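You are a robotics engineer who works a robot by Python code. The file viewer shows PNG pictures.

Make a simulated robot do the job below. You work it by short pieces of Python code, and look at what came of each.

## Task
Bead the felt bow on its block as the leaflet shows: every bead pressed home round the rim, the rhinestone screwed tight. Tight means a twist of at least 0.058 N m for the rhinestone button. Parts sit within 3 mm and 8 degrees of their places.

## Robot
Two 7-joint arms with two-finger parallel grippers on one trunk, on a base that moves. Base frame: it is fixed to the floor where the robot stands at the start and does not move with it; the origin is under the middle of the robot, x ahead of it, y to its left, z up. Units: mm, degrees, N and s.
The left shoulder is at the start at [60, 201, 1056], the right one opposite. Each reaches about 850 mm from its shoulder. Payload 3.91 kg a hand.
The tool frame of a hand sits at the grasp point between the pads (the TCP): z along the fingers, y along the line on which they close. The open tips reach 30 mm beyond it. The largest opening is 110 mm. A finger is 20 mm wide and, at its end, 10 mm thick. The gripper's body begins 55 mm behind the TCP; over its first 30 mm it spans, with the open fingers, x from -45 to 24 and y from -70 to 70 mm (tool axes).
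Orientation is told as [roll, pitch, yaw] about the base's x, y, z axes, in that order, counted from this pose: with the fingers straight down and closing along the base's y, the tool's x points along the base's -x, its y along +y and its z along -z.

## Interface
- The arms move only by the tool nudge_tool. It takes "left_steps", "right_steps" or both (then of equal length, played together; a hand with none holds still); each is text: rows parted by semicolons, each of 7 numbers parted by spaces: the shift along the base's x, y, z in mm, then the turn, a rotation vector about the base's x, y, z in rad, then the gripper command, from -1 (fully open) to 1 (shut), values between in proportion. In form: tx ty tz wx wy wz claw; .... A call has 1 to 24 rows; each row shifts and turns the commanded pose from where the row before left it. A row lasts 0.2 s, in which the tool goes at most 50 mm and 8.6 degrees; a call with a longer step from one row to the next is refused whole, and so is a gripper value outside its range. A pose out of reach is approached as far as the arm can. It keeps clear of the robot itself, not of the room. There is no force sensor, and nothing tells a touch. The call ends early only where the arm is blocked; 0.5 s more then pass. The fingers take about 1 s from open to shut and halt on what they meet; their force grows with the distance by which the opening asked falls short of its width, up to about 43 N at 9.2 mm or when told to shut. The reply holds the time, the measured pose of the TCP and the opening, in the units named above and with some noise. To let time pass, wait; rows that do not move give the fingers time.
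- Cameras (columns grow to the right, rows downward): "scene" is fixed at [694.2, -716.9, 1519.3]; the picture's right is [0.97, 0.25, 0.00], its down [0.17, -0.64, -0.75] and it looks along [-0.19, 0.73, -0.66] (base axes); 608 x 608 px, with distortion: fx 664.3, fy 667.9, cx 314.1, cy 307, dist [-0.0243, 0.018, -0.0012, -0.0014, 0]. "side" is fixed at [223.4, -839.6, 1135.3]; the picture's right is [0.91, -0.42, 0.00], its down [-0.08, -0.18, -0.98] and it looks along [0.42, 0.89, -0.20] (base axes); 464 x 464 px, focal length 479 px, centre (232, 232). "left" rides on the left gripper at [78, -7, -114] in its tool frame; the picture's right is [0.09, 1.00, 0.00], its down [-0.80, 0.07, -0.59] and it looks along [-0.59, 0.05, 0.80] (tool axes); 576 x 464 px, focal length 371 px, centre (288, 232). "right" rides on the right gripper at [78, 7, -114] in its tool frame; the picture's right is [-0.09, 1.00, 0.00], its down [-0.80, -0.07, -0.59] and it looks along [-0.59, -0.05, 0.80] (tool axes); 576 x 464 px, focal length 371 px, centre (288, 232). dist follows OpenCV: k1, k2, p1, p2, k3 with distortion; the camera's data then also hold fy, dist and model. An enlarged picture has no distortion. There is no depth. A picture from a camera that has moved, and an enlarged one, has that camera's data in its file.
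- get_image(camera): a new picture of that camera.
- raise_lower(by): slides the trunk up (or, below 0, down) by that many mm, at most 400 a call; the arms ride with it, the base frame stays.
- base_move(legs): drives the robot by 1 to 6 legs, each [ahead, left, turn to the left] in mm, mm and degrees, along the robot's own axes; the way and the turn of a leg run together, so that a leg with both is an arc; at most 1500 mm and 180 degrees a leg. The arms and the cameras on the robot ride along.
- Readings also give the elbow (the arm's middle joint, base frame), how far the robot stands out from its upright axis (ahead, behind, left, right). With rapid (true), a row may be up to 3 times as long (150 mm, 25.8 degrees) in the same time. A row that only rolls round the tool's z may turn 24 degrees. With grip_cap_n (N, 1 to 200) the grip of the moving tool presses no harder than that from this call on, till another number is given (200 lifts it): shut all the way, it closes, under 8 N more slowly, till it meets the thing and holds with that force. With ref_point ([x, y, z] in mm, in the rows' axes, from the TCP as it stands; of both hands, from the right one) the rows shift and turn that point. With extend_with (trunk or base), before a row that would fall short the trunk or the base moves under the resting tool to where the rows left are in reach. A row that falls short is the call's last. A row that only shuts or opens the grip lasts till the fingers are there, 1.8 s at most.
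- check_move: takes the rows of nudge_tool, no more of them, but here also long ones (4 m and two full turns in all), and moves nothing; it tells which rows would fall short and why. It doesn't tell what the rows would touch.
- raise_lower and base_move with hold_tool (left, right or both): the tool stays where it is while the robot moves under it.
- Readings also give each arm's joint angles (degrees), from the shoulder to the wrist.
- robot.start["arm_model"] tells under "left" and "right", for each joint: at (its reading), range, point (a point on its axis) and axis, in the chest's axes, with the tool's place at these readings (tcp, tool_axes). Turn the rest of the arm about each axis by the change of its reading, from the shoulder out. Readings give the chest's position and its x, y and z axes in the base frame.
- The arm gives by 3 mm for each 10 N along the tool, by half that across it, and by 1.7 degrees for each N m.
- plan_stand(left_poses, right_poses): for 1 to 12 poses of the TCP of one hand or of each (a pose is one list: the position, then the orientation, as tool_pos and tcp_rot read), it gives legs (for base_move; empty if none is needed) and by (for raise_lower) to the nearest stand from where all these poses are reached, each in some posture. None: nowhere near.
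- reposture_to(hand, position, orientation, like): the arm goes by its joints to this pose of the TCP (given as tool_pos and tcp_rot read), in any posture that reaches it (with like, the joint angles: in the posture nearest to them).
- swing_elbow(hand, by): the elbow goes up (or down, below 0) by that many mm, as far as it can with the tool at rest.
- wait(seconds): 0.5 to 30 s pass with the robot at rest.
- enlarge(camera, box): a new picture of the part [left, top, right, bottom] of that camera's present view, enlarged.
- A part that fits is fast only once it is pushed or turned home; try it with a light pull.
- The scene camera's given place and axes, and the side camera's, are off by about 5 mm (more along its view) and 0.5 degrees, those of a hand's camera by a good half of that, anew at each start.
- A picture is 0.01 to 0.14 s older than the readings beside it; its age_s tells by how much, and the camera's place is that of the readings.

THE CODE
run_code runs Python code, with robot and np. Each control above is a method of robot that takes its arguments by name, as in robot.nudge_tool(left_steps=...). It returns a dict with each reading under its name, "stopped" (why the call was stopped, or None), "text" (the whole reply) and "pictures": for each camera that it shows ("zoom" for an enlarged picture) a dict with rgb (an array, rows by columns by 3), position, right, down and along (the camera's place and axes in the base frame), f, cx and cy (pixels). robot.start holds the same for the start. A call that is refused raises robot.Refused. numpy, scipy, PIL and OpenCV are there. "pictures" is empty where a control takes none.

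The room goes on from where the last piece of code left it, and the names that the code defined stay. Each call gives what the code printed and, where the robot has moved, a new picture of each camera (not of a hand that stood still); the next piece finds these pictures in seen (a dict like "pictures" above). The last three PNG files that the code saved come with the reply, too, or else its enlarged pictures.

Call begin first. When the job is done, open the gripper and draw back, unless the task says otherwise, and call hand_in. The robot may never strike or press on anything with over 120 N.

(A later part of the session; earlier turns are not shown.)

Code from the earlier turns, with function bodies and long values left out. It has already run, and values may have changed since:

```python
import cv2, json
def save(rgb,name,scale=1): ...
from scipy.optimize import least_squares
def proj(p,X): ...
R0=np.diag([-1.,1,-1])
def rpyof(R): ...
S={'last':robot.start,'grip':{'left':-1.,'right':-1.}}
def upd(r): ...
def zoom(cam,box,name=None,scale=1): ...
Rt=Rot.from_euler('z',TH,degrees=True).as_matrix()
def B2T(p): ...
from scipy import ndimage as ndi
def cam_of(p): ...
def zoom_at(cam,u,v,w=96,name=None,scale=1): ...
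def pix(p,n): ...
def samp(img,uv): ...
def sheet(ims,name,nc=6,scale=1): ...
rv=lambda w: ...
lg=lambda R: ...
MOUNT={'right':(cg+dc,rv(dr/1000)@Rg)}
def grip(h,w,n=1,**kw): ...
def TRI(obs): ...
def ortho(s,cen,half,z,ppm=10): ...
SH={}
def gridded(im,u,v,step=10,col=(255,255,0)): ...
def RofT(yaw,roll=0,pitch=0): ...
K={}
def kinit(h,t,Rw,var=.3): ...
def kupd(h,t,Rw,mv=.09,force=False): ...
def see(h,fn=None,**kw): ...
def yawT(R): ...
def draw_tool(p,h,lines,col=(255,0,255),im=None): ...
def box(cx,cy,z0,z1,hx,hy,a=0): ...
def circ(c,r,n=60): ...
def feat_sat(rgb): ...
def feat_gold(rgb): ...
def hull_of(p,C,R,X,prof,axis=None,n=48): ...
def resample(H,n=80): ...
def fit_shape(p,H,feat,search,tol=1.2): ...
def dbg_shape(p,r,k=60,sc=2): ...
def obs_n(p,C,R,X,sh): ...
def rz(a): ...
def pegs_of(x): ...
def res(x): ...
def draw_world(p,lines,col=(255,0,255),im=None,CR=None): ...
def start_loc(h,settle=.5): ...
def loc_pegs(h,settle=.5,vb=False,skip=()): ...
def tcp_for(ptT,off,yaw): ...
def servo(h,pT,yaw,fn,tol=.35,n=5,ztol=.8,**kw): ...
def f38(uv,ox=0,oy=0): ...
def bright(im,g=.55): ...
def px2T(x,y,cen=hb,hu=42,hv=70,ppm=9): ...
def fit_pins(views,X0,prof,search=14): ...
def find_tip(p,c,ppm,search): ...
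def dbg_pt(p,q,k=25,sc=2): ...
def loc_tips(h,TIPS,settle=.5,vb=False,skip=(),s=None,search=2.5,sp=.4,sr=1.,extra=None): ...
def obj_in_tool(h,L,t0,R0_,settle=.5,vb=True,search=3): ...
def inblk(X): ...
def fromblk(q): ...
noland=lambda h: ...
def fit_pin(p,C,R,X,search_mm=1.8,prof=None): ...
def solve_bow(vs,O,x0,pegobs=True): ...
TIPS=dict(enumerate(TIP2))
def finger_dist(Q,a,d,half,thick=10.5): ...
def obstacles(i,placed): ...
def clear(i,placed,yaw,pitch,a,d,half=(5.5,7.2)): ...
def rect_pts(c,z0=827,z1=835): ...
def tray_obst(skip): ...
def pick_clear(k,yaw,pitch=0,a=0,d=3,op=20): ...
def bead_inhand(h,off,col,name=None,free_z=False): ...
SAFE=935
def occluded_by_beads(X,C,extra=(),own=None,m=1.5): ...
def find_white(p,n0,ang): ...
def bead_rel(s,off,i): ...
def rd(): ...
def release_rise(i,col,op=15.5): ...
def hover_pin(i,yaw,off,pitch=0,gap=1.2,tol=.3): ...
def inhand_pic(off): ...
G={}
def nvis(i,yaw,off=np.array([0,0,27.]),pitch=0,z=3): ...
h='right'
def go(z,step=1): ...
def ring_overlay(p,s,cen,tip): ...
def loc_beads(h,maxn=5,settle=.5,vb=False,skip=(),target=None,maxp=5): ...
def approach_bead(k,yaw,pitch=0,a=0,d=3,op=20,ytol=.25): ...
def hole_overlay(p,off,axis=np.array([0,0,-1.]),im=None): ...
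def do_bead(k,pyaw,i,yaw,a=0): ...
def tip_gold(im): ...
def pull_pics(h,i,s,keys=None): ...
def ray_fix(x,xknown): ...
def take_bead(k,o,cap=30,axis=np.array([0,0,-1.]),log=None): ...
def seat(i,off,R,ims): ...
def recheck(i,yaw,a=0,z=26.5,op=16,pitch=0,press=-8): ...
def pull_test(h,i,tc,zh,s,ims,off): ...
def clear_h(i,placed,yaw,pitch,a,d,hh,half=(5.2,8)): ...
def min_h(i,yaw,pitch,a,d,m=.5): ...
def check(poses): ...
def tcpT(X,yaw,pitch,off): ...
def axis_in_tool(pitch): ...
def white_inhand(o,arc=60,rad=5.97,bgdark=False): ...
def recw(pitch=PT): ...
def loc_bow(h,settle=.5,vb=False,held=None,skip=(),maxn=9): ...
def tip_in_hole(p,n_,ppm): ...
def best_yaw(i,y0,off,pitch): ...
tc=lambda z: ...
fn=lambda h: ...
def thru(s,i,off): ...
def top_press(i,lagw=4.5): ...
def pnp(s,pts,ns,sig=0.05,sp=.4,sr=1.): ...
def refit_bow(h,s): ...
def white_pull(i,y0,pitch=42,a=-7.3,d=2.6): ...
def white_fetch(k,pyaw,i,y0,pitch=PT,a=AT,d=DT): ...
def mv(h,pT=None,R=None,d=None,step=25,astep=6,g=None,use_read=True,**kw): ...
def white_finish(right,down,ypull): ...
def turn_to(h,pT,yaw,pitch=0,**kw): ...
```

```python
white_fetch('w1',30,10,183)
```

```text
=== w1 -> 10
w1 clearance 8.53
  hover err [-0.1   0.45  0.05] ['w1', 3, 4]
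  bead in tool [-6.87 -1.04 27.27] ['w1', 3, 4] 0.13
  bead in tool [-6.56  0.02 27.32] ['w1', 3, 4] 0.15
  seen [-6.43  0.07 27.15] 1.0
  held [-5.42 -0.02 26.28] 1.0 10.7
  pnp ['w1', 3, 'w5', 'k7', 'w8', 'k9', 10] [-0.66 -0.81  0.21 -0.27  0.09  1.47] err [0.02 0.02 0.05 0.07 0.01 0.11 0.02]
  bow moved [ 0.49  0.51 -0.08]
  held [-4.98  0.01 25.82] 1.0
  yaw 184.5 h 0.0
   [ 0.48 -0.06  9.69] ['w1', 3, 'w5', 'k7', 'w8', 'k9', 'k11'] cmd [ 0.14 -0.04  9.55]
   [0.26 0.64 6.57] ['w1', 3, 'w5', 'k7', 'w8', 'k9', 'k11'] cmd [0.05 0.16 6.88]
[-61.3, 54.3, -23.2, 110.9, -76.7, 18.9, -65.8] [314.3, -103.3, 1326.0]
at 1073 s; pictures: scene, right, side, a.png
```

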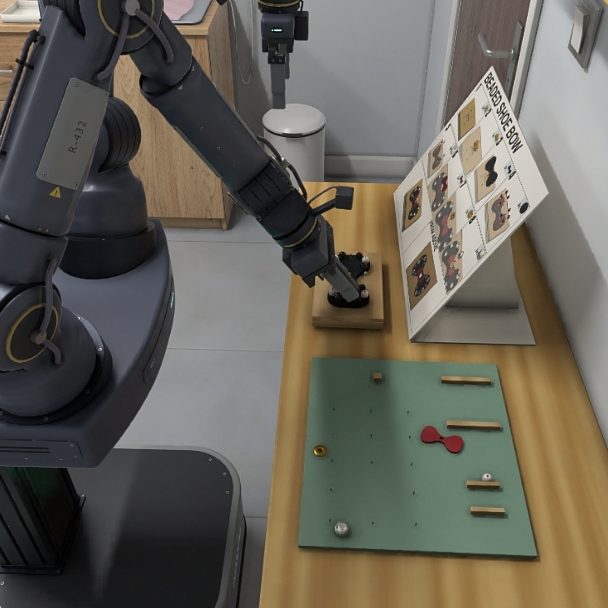

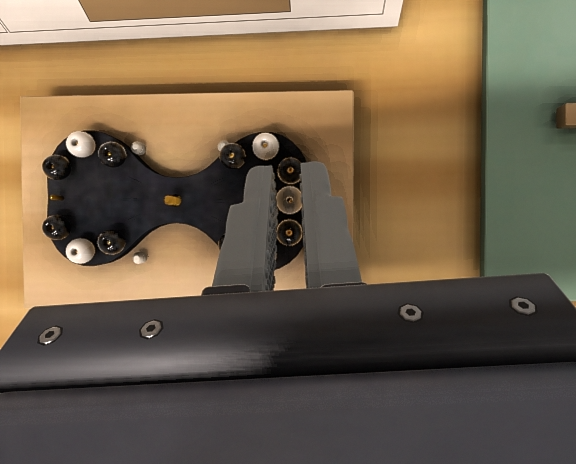

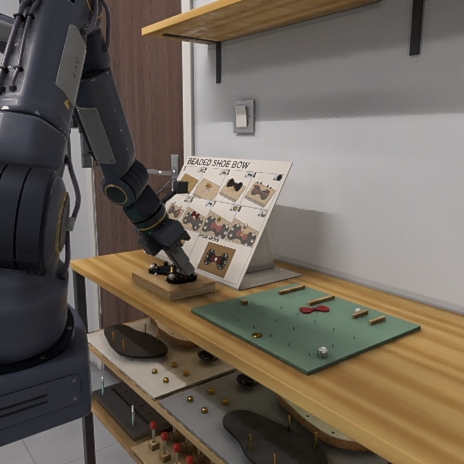

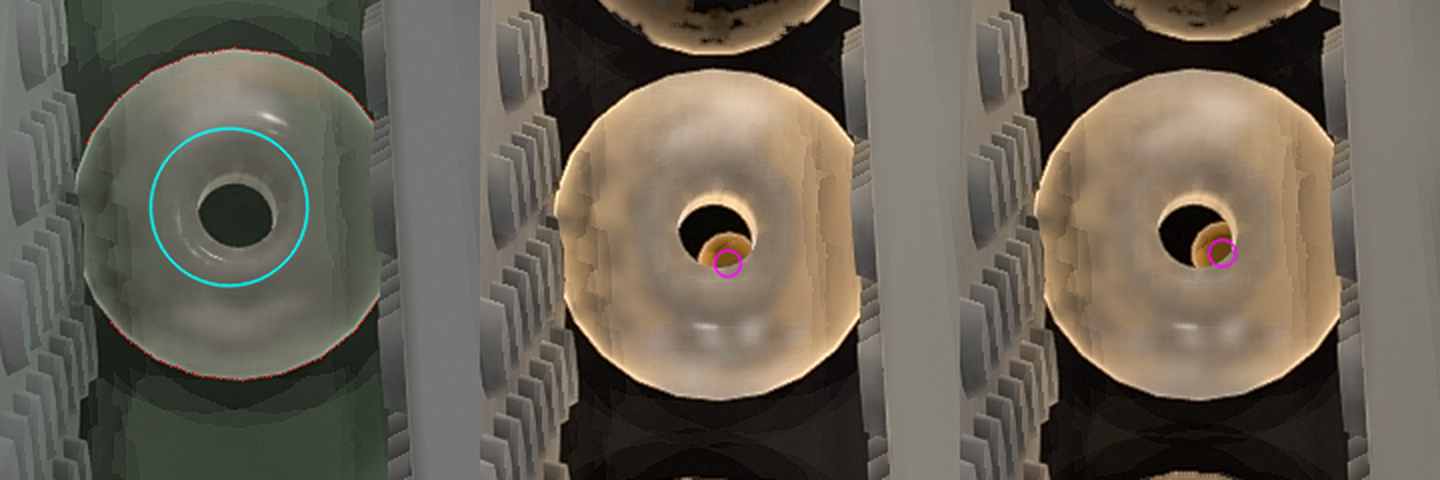

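```python
white_finish(.4,0,183)
```

```text
z 7.8 [-0.19 -0.61  7.6 ] ['w1', 3, 'w5', 'k7', 'w8', 'k9', 'k11'] read 7.6
  z 3 [-0.33 -0.5   2.7 ] ['w1', 3, 'w5', 'k7', 'w8', 'k9', 'k11'] read 3.3
  z -0.3 [-0.24 -0.13 -0.83] ['w1', 3, 'w5', 'k7', 'w8', 'k9', 'k11'] read -1.0
  after letting go [ 0.15  0.11 -2.06] 1.0
=== press 10
  pnp ['w1', 3, 'w5', 'k11', 'w12', 'k13'] [ 0.14 -0.45  0.58 -0.17 -0.16 -0.41] err [0.03 0.03 0.04 0.06 0.   0.07]
  bow moved [-0.1   0.31  0.02]
   [-0.42  0.65  2.24] ['w1', 3, 'w5', 'w12']
   z -2 [-0.04  0.24 -1.64] lag 0.4 ['w1', 3, 'w5', 'w12'] read -1.7
   z -4.5 [-0.13  0.01 -3.04] lag 1.5 ['w1', 3, 'w5', 'w12'] read -2.5
   z -7.55 [ 0.01  0.06 -3.41] lag 4.1 ['w1', 3, 'w5', 'w12'] read -2.6
=== pull 10 yaw 183.0 clearance 2.52
  bow moved [-0.84 -0.11  0.09]
   [-0.46  0.37  6.09] ['w1', 3, 'k7', 'k9', 'k11']
   [-0.67  0.37  2.11] ['w1', 3, 'k7', 'k9', 'k11']
   [-0.22  0.12 -2.61] ['w1', 3, 'w8', 'k9', 'w10', 'k11']
   width 10.3 hand rose 2.0
at 1120 s; pictures: scene, right, side, a.png, c.png, b.png
```

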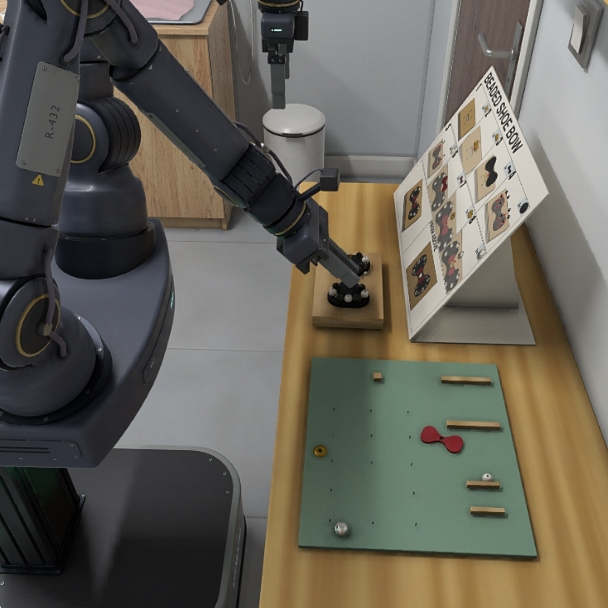

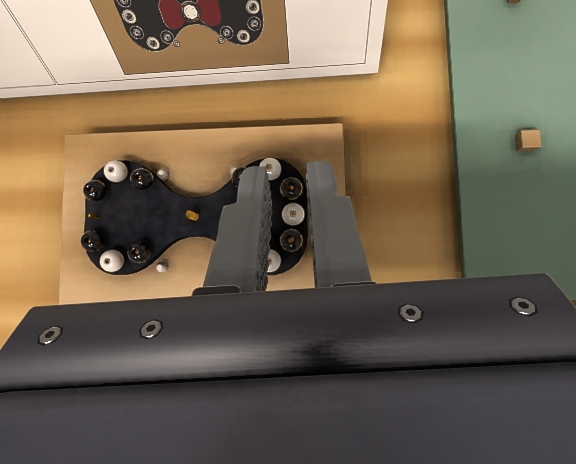

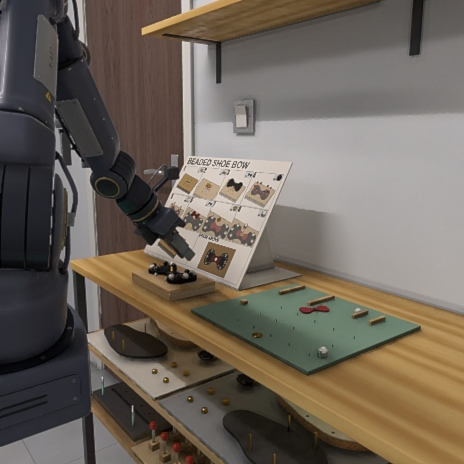

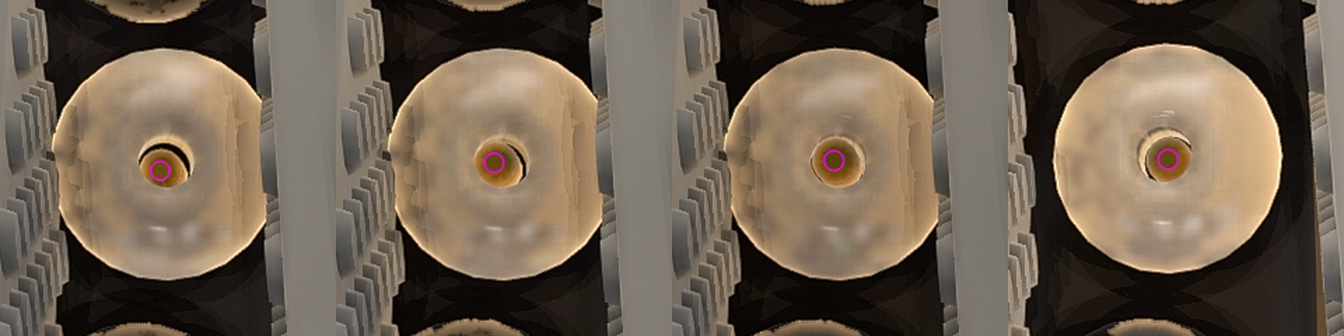

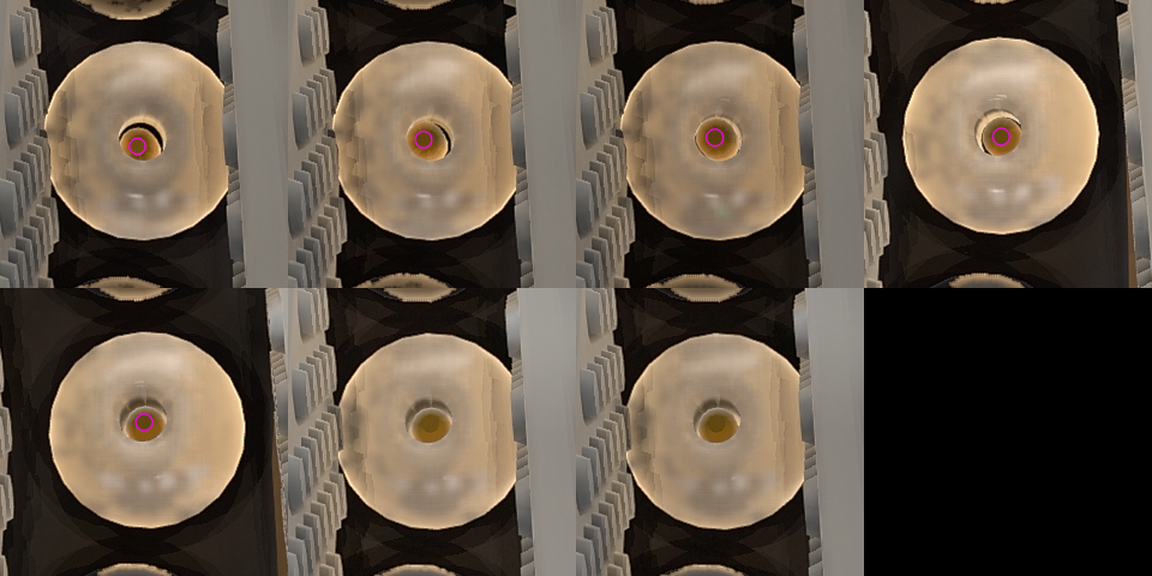

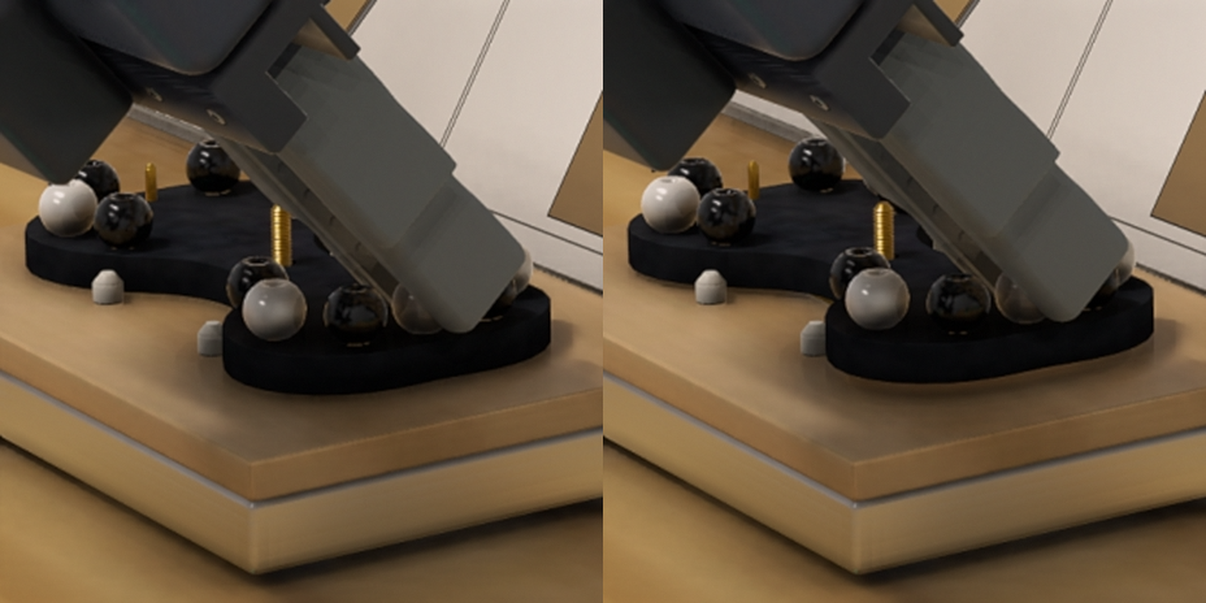

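```python
white_fetch('w5',-91.5,3,177,pitch=25,a=-7,d=3)
```

```text
=== w5 -> 3
w5 clearance 1.6
  hover err [-0.2  -0.67  0.12] ['w5', 11, 10, 12]
  bead in tool [-7.25  0.37 27.36] ['w5', 11, 10] 0.04
  bead in tool [-7.69  0.11 27.27] ['w5', 11, 10] 0.05
  seen [-7.94  0.08 27.71] 0.93
  held [-7.06 -0.07 26.77] 0.87 10.4
  pnp ['k0', 'w1', 'k2', 3, 'k4', 'k6', 'w8', 'w10', 'w12'] [ 0.1   0.96  0.1   0.14 -0.05 -0.47] err [0.21 0.02 0.23 0.02 0.23 0.22 0.04 0.06 0.03]
  bow moved [-0.05 -0.64  0.03]
  held [-6.66 -0.03 26.19] 0.99
  yaw 175.5 h 1.75
   [ 0.36 -0.03  9.82] ['k0', 'w1', 'k2', 'w8', 'w10', 'w12'] cmd [0.13 0.04 9.61]
   [-0.04 -0.44  6.54] ['k0', 'w1', 'k2', 'w8', 'w10', 'w12'] cmd [ 0.   -0.14  6.88]
[-54.7, 64.3, -6.9, 81.4, -41.2, 43.3, -94.1] [350.6, -68.0, 1277.8]
at 1163 s; pictures: scene, right, side, a.png
```

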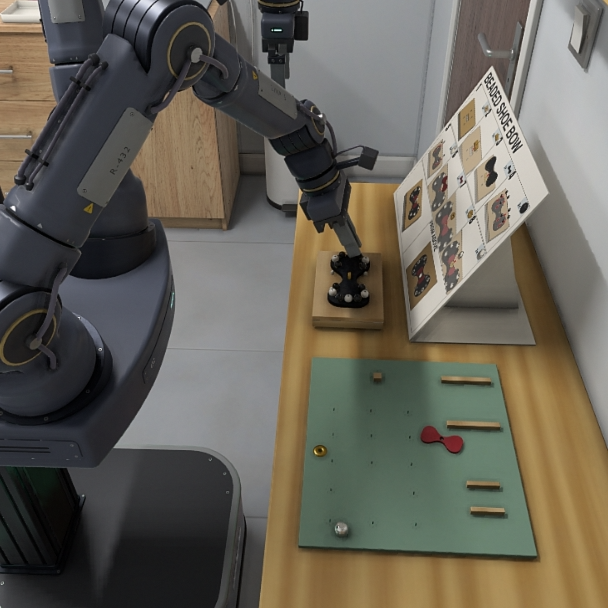

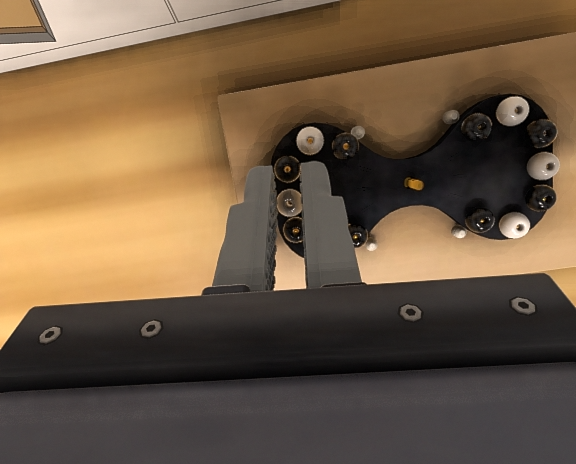

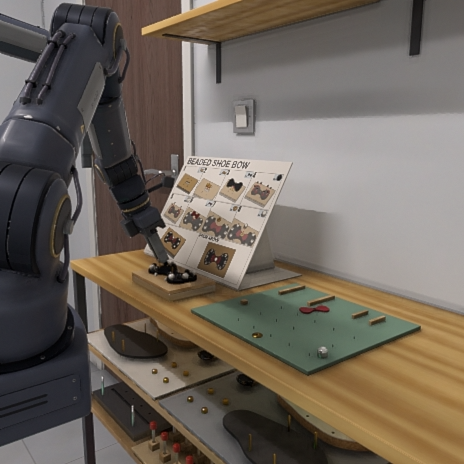

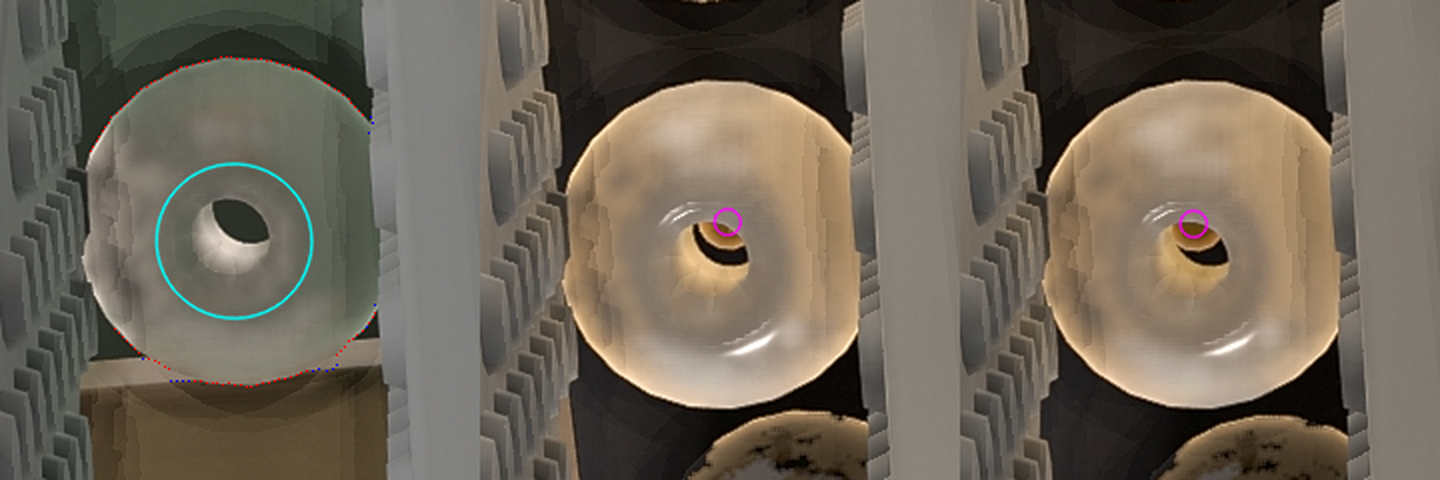

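```python
white_finish(-.15,0,177)
```

```text
z 7.8 [-0.13 -0.49  7.68] ['k0', 'w1', 'k2', 'w8', 'w10', 'w12'] read 7.9
  z 3 [-0.17  0.18  3.28] ['k0', 'w1', 'k2', 'k6', 'w8', 'w10', 'w12'] read 2.9
  z -0.3 [-0.15  0.04 -0.1 ] ['k0', 'w1', 'k2', 'k6', 'w8', 'w12'] read -0.5
  after letting go [ 0.19 -0.11 -2.03] 1.0
=== press 3
  pnp ['k4', 'w5', 'w8', 'w10', 'w12'] [ 0.28 -0.43  1.11 -0.33 -0.13 -2.64] err [0.07 0.01 0.03 0.02 0.01]
  bow moved [-0.1   0.41  0.15]
   [ 0.79 -0.99  3.57] ['w5', 'w8', 'w10', 'w12']
   z -2 [-0.39  0.61 -2.51] lag -0.5 ['w5', 'w8', 'w10', 'w12'] read -2.9
   z -4.5 [-0.24  0.59 -3.16] lag 1.3 ['w5', 'w8', 'w10', 'w12'] read -3.3
   z -7.55 [-0.07  0.56 -3.6 ] lag 4.0 ['w5', 'w8', 'w10', 'w12'] read -3.5
=== pull 3 yaw 177.0 clearance 2.52
  bow moved [ 0.05 -0.39 -0.05]
   [-0.26 -0.86  5.92] ['k0', 'k2', 'w3', 'k4', 'w8', 'w10', 'w12']
   [-0.5  -0.16  1.81] ['k0', 'k2', 'w3', 'k4', 'w8', 'w10', 'w12']
   [-0.28 -0.05 -3.53] ['k0', 'k2', 'w3', 'k4', 'w8', 'w12']
   width 10.4 hand rose 2.5
at 1210 s; pictures: scene, right, side, a.png, c.png, b.png
```

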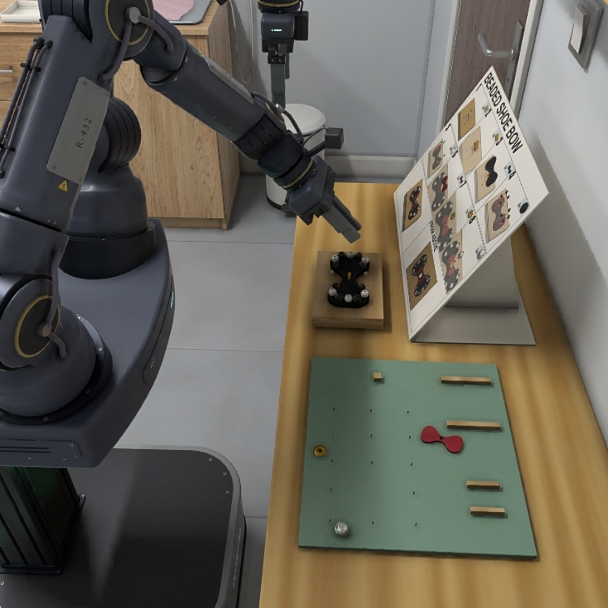

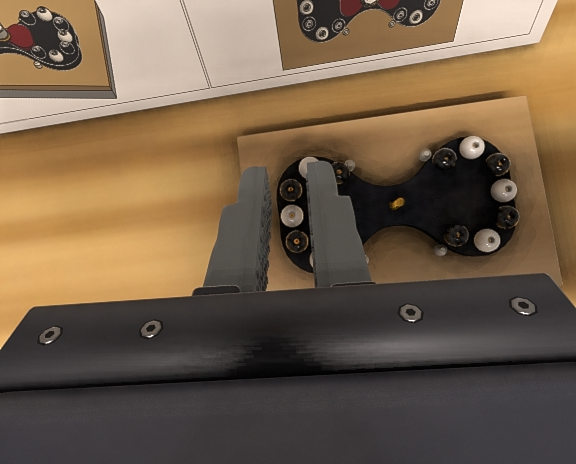

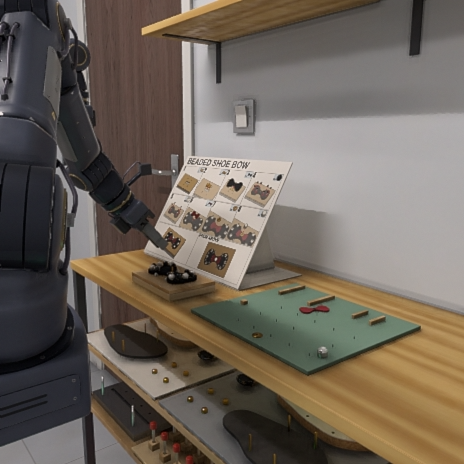

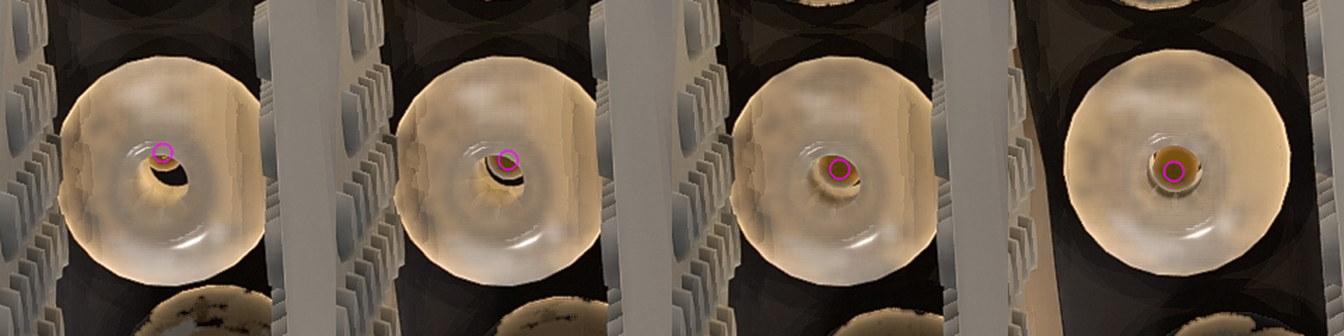

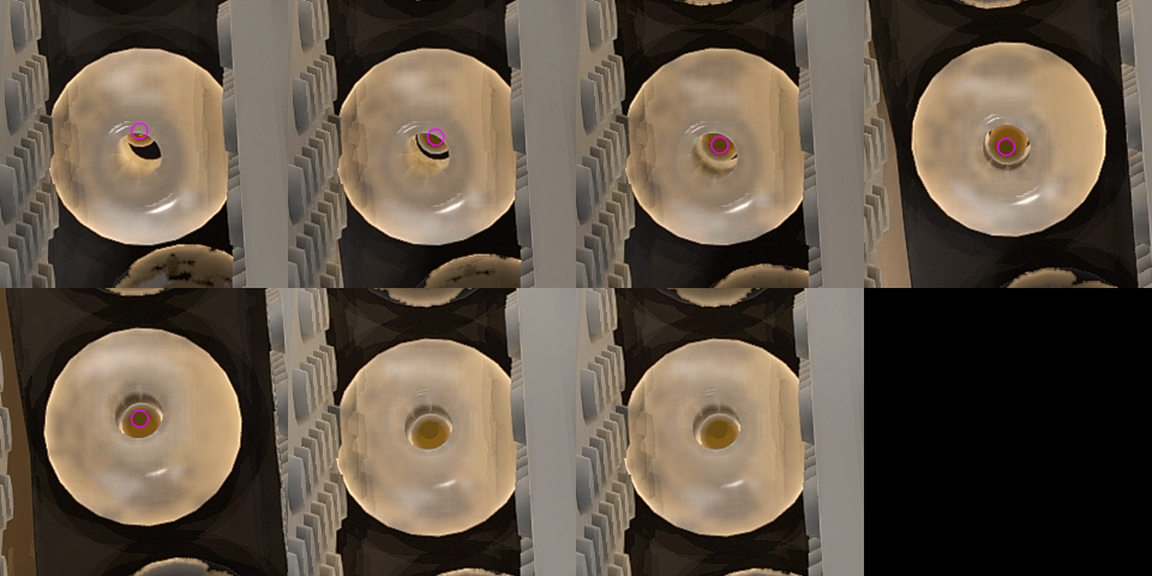

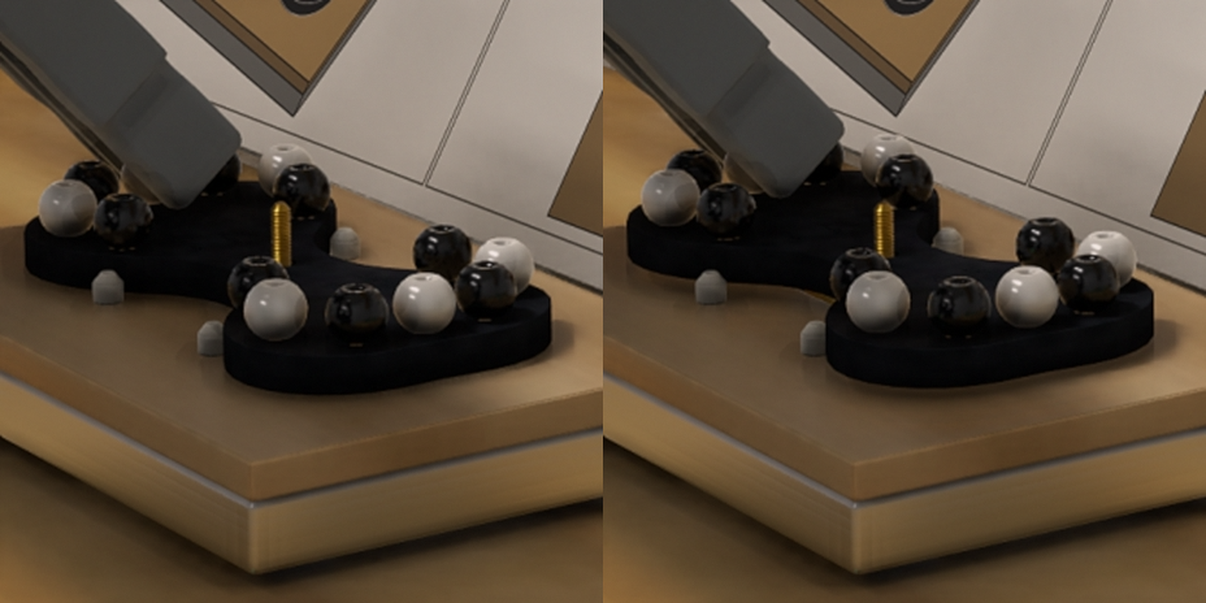

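```python
def red_mask(im):
    a=im.astype(float); return (a[...,0]>1.6*a[...,1])&(a[...,0]>60)
Ms=[]
for nm in 'acn':
    im,u,v=ortho(SH[nm],(662.8,-310.4),34,831.1,10); Ms.append(red_mask(im))
    if nm=='c': imc=im
M=Ms[0]&Ms[1]&Ms[2]; M=ndi.binary_opening(M,iterations=2); Mf=ndi.binary_fill_holes(M); U,V_=np.meshgrid(u,v,indexing='ij')
P_=np.c_[U[Mf],V_[Mf]]; cR=P_.mean(0); w_,e_=np.linalg.eigh(np.cov((P_-cR).T)); ax=e_[:,1]*np.sign(e_[0,1]); angR=np.degrees(np.arctan2(ax[1],ax[0]))
L_=(P_-cR)@np.c_[ax,[-ax[1],ax[0]]]; print(cR,angR,L_.min(0),L_.max(0))
for y in (0,4,7,10): print('end at',y,L_[np.abs(np.abs(L_[:,1])-y)<.2,0].max().round(1))
for x in (0,5,10,15,20): print('half width at',x,L_[np.abs(np.abs(L_[:,0])-x)<.2,1].max().round(1))
ims=[gridded(imc,u,v)]
save(ims[0],'a.png')
ws=[gridded(*ortho(SH[nm],(505,-332),14,829,14),5) for nm in 'hi']; sheet(ws,'b.png',2)
zoom('side',[245,322,340,372],'c.png',2);
```

```text
[ 662.79 -310.49] -24.665885155046713 [-27.02 -13.71] [26.99 13.76]
end at 0 26.8
end at 4 27.0
end at 7 26.6
end at 10 25.3
half width at 0 4.4
half width at 5 5.7
half width at 10 10.1
half width at 15 13.3
half width at 20 13.5
at 1210 s; pictures: a.png, b.png, c.png
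```

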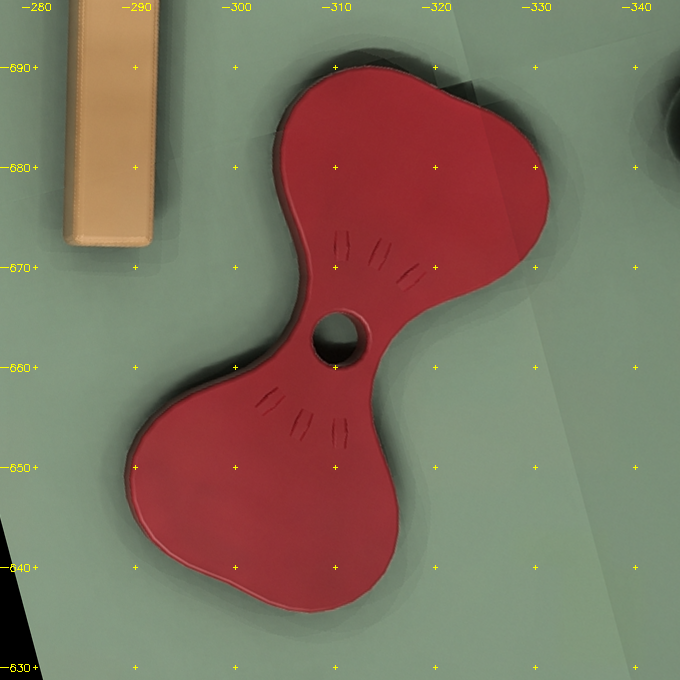

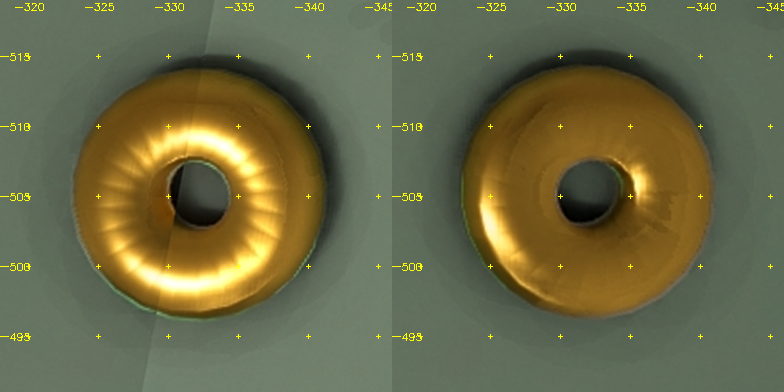

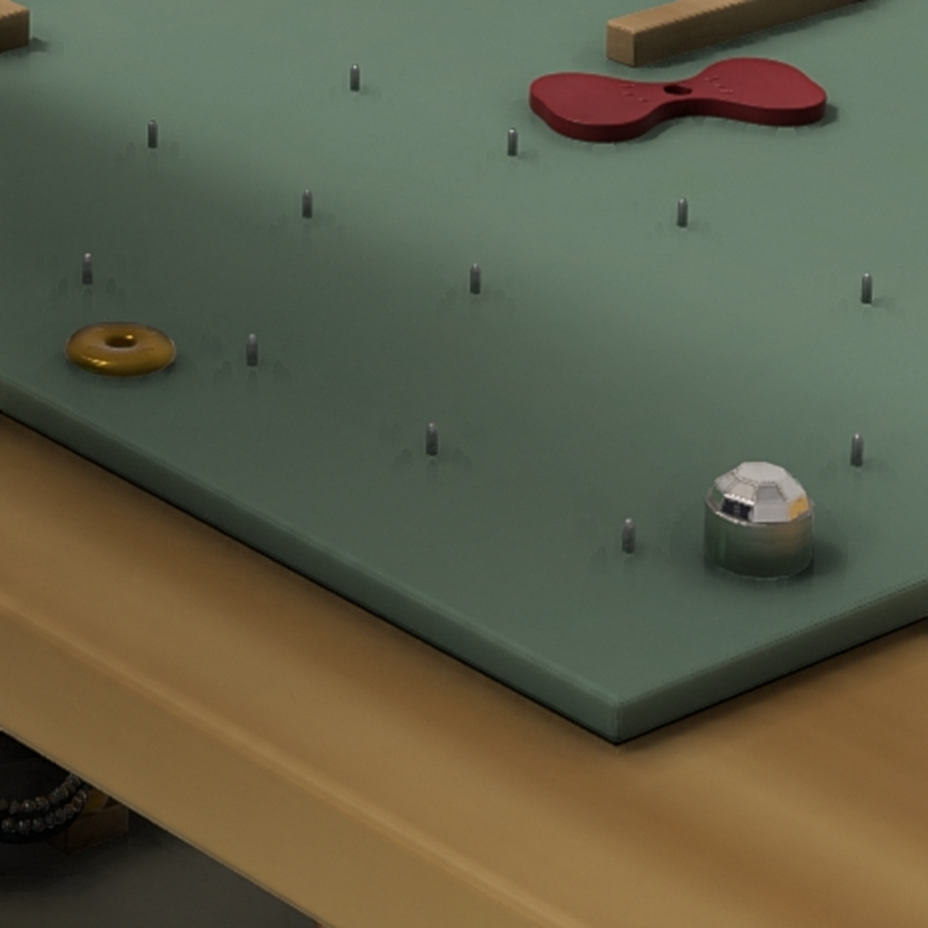

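```python
def go_down(p,yaw,op,tol=.35,ztol=.35,n=6):
    h='right'; p=np.array(p,float); R=RofT(yaw)
    if B2T(K[h]['p'])[2]<SAFE-1: mv(h,d=(0,0,SAFE-B2T(K[h]['p'])[2]),step=15)
    turn_to(h,[*p[:2],SAFE],yaw,0,g=1-2*op/110)
    mv(h,p+[0,0,30],R,step=15); s=see(h,maxp=7); mv(h,p+[0,0,10],R,step=8); s=see(h,maxp=7); print('  hover err',B2T(s['t'])-p-[0,0,10],s['used'])
    for n_ in range(n):
        mv(h,p,R,step=3); s=see(h,maxp=7); e=B2T(s['t'])-p; print('  err',e,s['used'],round(s['err'],2),rpyof(Rt.T@s['Rw']))
        if np.hypot(*e[:2])<tol+.05*n_ and abs(e[2])<ztol: break
        mv(h,p+[0,0,3],R,step=3); s=see(h,maxp=7)
    return s
s=go_down([*cR,857.8],angR+90,61,tol=.5)
zoom_at('right',288,185,192,'a.png',1.5); zoom('side',[285,280,345,330],'c.png',1.5);
```

```text
(filter reset, off by [-2.16  2.31 -0.08] )
  hover err [ 0.67 -0.77  0.46] [11, 10, 6, 5]
  err [0.26 0.26 0.05] [11, 10, 6, 5] 0.05 [ 0.01 -0.01 65.33]
at 1221 s; pictures: scene, right, side, a.png, c.png
```

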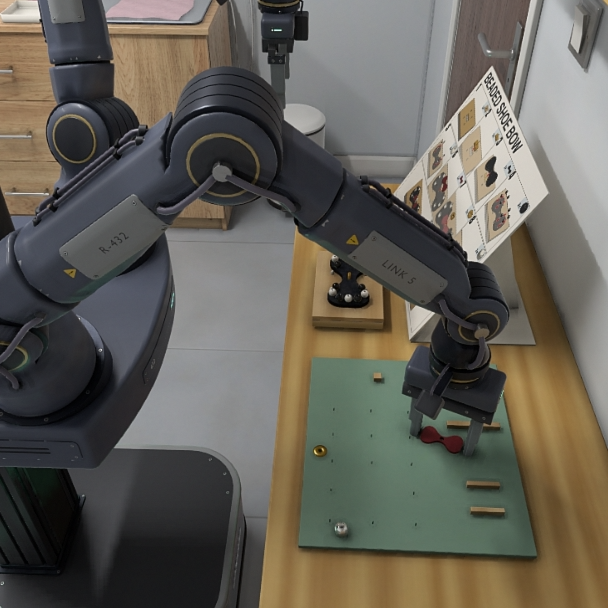

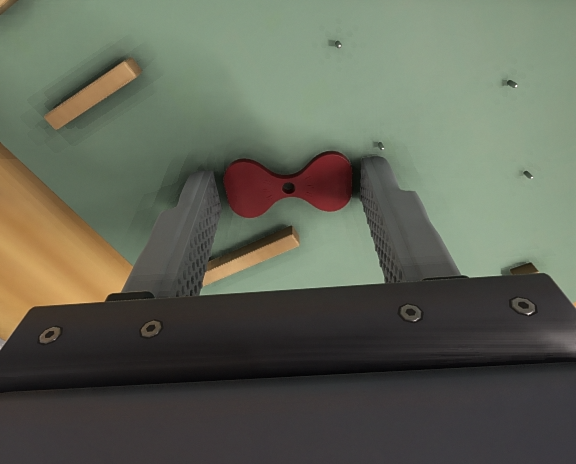

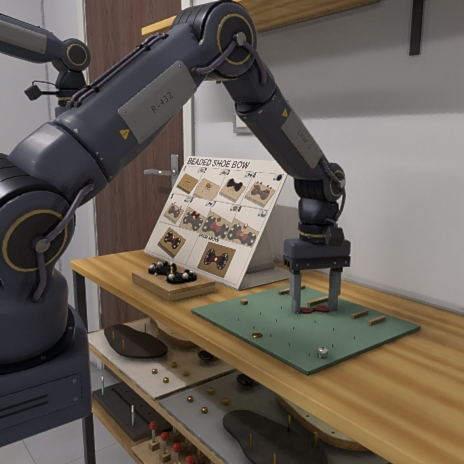

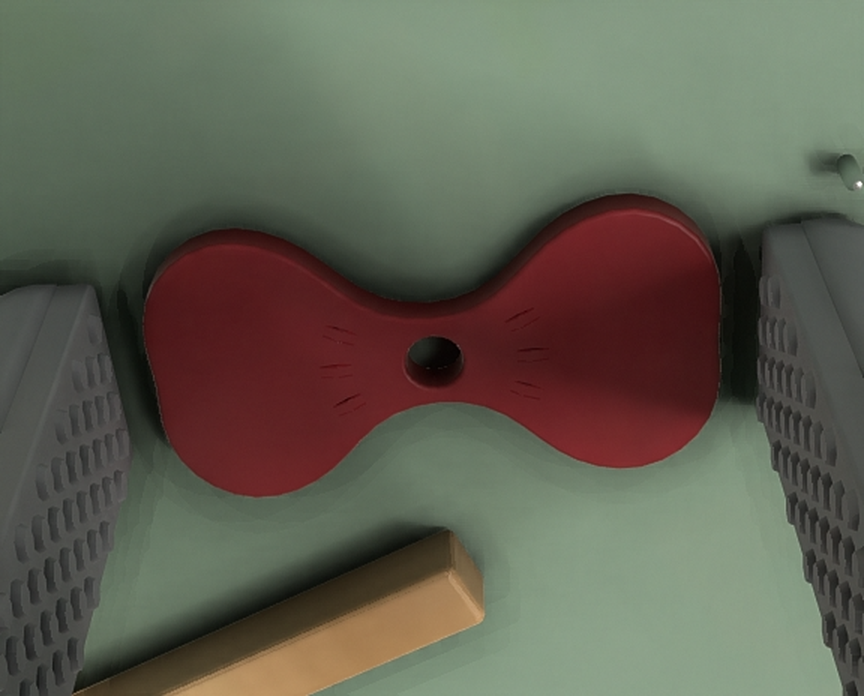

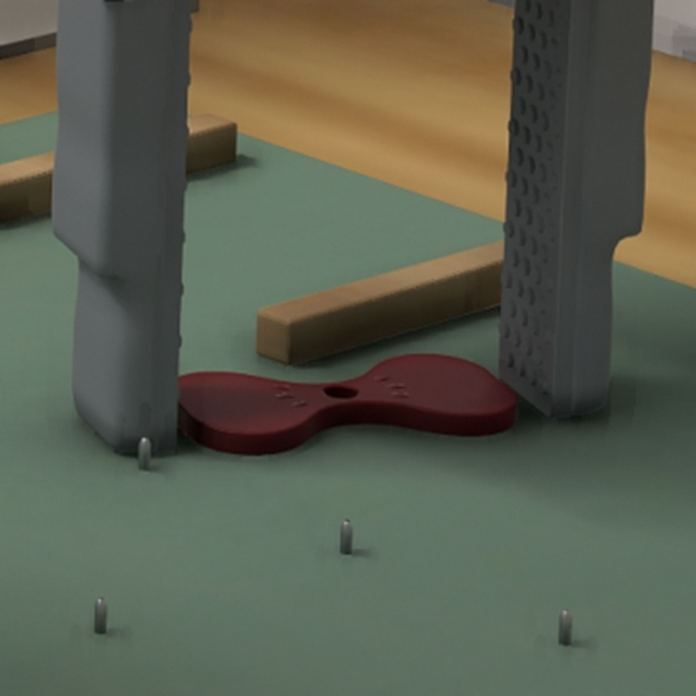

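```python
cs,_=cv2.findContours(Mf.astype(np.uint8),cv2.RETR_EXTERNAL,cv2.CHAIN_APPROX_NONE); cc=max(cs,key=len)[:,0]; Q=(np.c_[u[cc[:,1]],v[cc[:,0]]]-cR)@np.c_[[-ax[1],ax[0]],ax]
Q=ndi.gaussian_filter1d(Q,6,axis=0,mode='wrap')[::8]; Tq=np.roll(Q,-1,0)-np.roll(Q,1,0); Nq=np.c_[Tq[:,1],-Tq[:,0]]; Nq/=np.linalg.norm(Nq,axis=1,keepdims=True); Nq*=np.sign(np.sum(Nq*Q)); Q=Q+.05*Nq
def red_fit(p,C,R,t0,Rr0,ylim=25):
    """pose of the red bow (origin: top face, z up) in the frame of camera pose C,R"""
    a=p['rgb'].astype(float); m=ndi.gaussian_filter((a[...,0]-a[...,1])/(a[...,0]+a[...,1]+5),.8)>.27
    m=ndi.binary_opening(m,iterations=2); lab,n_=ndi.label(m); m=np.isin(lab,[j+1 for j in range(n_) if (lab==j+1).sum()>3000]); m=ndi.binary_fill_holes(m)
    sd=ndi.distance_transform_edt(~m)-ndi.distance_transform_edt(m); sd=sd-.5*np.sign(sd); keep=np.abs(Q[:,1])<ylim
    def pts(x):
        Rr=rv(x[3:]/100)@Rr0; t=t0+x[:3]; top=np.c_[Q,0*Q[:,0]-.15]@Rr.T+t; face=np.sum((np.c_[Nq,0*Q[:,0]]@Rr.T)*(C-top),1)>0
        X=top-3.7*face[:,None]*Rr[:,2]; Xc=(X[keep]-C)@R; return pix(p,Xc[:,:2]/Xc[:,2:])
    o=least_squares(lambda x: np.r_[samp(sd,pts(x))/.7,x[:3]/2,x[3:]/5],np.zeros(6),loss='cauchy',diff_step=None,x_scale=1.)
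    im=p['rgb'].copy()
    for e in pts(o.x): cv2.circle(im,(int(round(e[0])),int(round(e[1]))),1,(0,255,255),-1)
    return t0+o.x[:3],rv(o.x[3:]/100)@Rr0,im
def red_inhand():
    p=zoom_at('right',288,185,160); t,Rr,im=red_fit(p,*MOUNT['right'],np.array([0,0,26.7]),R0.copy()); print('  red in hand',t,'tilt/yaw',np.degrees(lg(Rr@R0)),'w',S['last']['right_width']); return t,Rr,im
ims=[red_inhand()[2]]
grip(h,0,1,grip_cap_n=6); upd(robot.wait(seconds=.5)); grip(h,0,2,grip_cap_n=14); upd(robot.wait(seconds=.5)); ims.append(red_inhand()[2])
mv(h,d=(0,0,5),step=2); upd(robot.wait(seconds=.5)); tR,RR,im=red_inhand(); ims.append(im); sheet(ims,'a.png',3,.8); zoom('side',[285,280,345,330],'c.png',1.5);
```

```text
red in hand [ 0.32  0.12 26.7 ] tilt/yaw [0.47 0.55 0.33] w 60.9
  red in hand [-0.13  0.05 25.9 ] tilt/yaw [0.78 0.35 0.48] w 53.3
  red in hand [-0.11 -0.02 25.87] tilt/yaw [0.51 0.45 0.32] w 53.3
at 1227 s; pictures: scene, right, side, a.png, c.png
```

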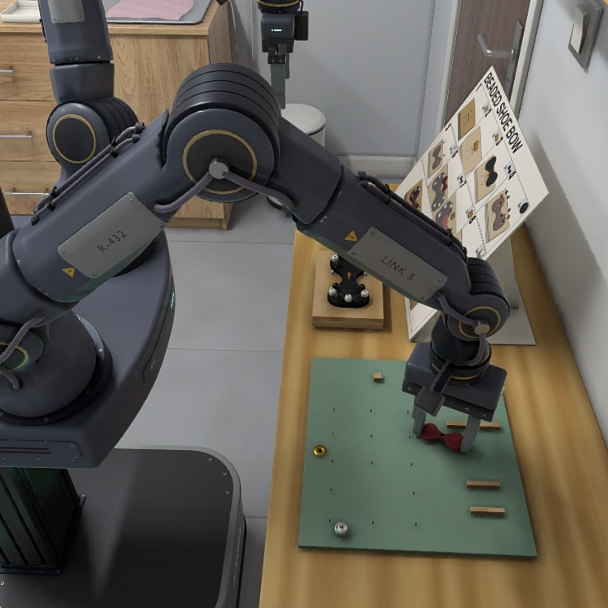

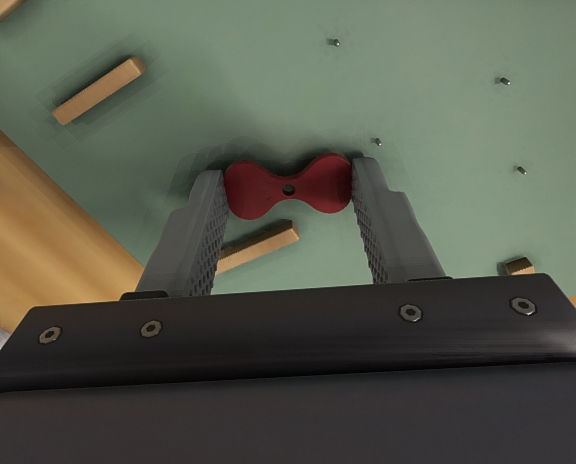

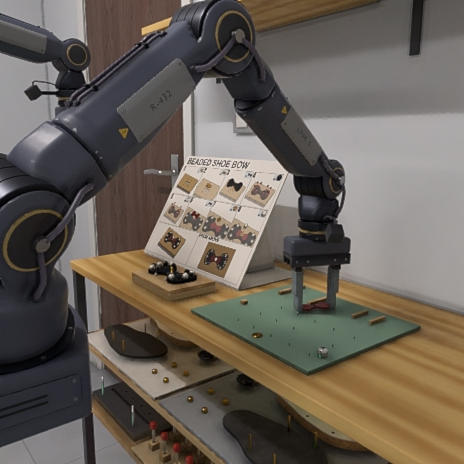

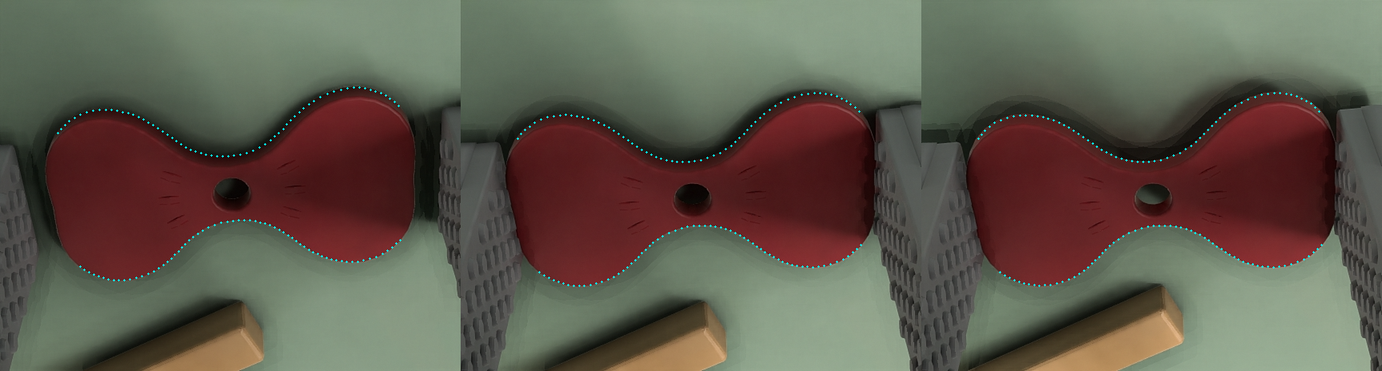

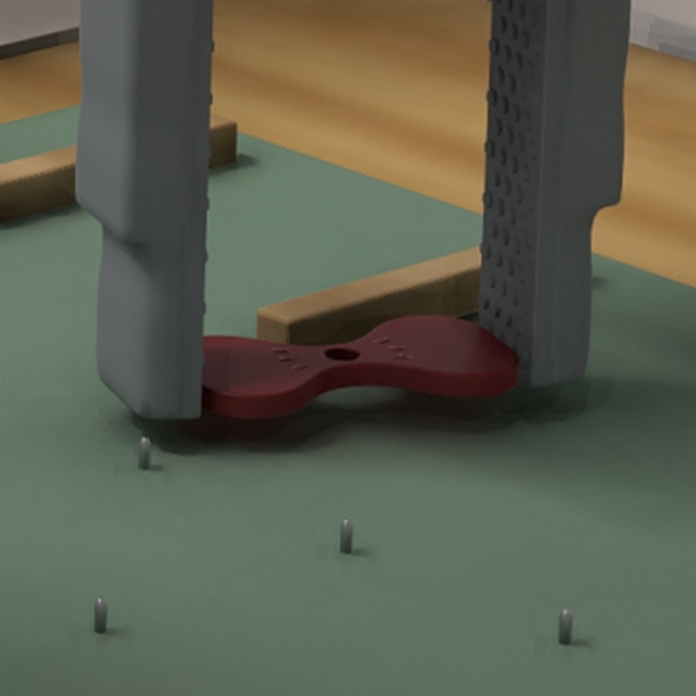

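```python
STUDPROF=[(2,-12),(2,-1.5),(.85,0)]
STUD3=fromblk([.28,.33,20.45])
def stud_obs(s,X):
    C,R=cam_of(s); uv=proj(s,X); p=zoom_at('right',*uv); r=fit_pin(p,C,R,X,prof=STUDPROF); return r['n'],dbg_shape(p,r,90,2),r
REDOFF=np.array([tR[0],tR[1],tR[2]+4])
mv(h,d=(0,0,SAFE-B2T(K[h]['p'])[2]),step=12); ob=[];ims=[]
for yw in (65,-2):
    hd=np.array([np.cos(np.radians(yw)),np.sin(np.radians(yw)),0])
    turn_to(h,B2T(STUD3)*[1,1,0]+hd*18+[0,0,SAFE],yw); mv(h,B2T(STUD3)+hd*18+[0,0,50],yw,step=10)
    s=see(h,(lambda h: refit_bow(h,loc_bow(h,vb=True))) if yw==65 else (lambda h: loc_bow(h,vb=True))); n_,im,r=stud_obs(s,STUD3); print(r['frac'],r['grow']); ob.append((s,pix(s,n_))); ims.append(im)
X,e=TRI(ob); print(B2T(X),e,B2T(STUD3),'bow centre',B2T(np.mean(list(TIPS.values()),0))); sheet(ims,'a.png',2)
bowyaw=np.degrees(np.arctan2(*(B2T(TIPS[3]-TIPS[10])[[0,1]]*[-1,1]))); print('bow yaw',bowyaw); red_inhand();
```

```text
pnp ['w1', 'w3', 'k7', 'w8', 'k9', 'k13'] [ 0.01 -0.29  0.7   0.14  0.18 -3.97] err [0.01 0.02 0.06 0.03 0.11 0.15]
  bow moved [-0.14  0.23  0.23]
1.0 0.07584002049136024
  pnp ['w3', 'w5', 'k6', 'w10', 'w12', 'k13'] [ 0.22 -0.89  0.1  -0.33 -0.1  -1.44] err [0.01 0.   0.16 0.01 0.01 0.1 ]
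1.0 0.04569576279485277
[545.11  -8.6  864.09] [0.01, 0.01] [545.41  -7.74 863.86] bow centre [545.33  -7.74 859.66]
bow yaw -2.443998615427556
  red in hand [ 0.94  0.08 24.08] tilt/yaw [0.93 0.41 0.45] w 53.3
at 1237 s; pictures: scene, right, side, a.png
```

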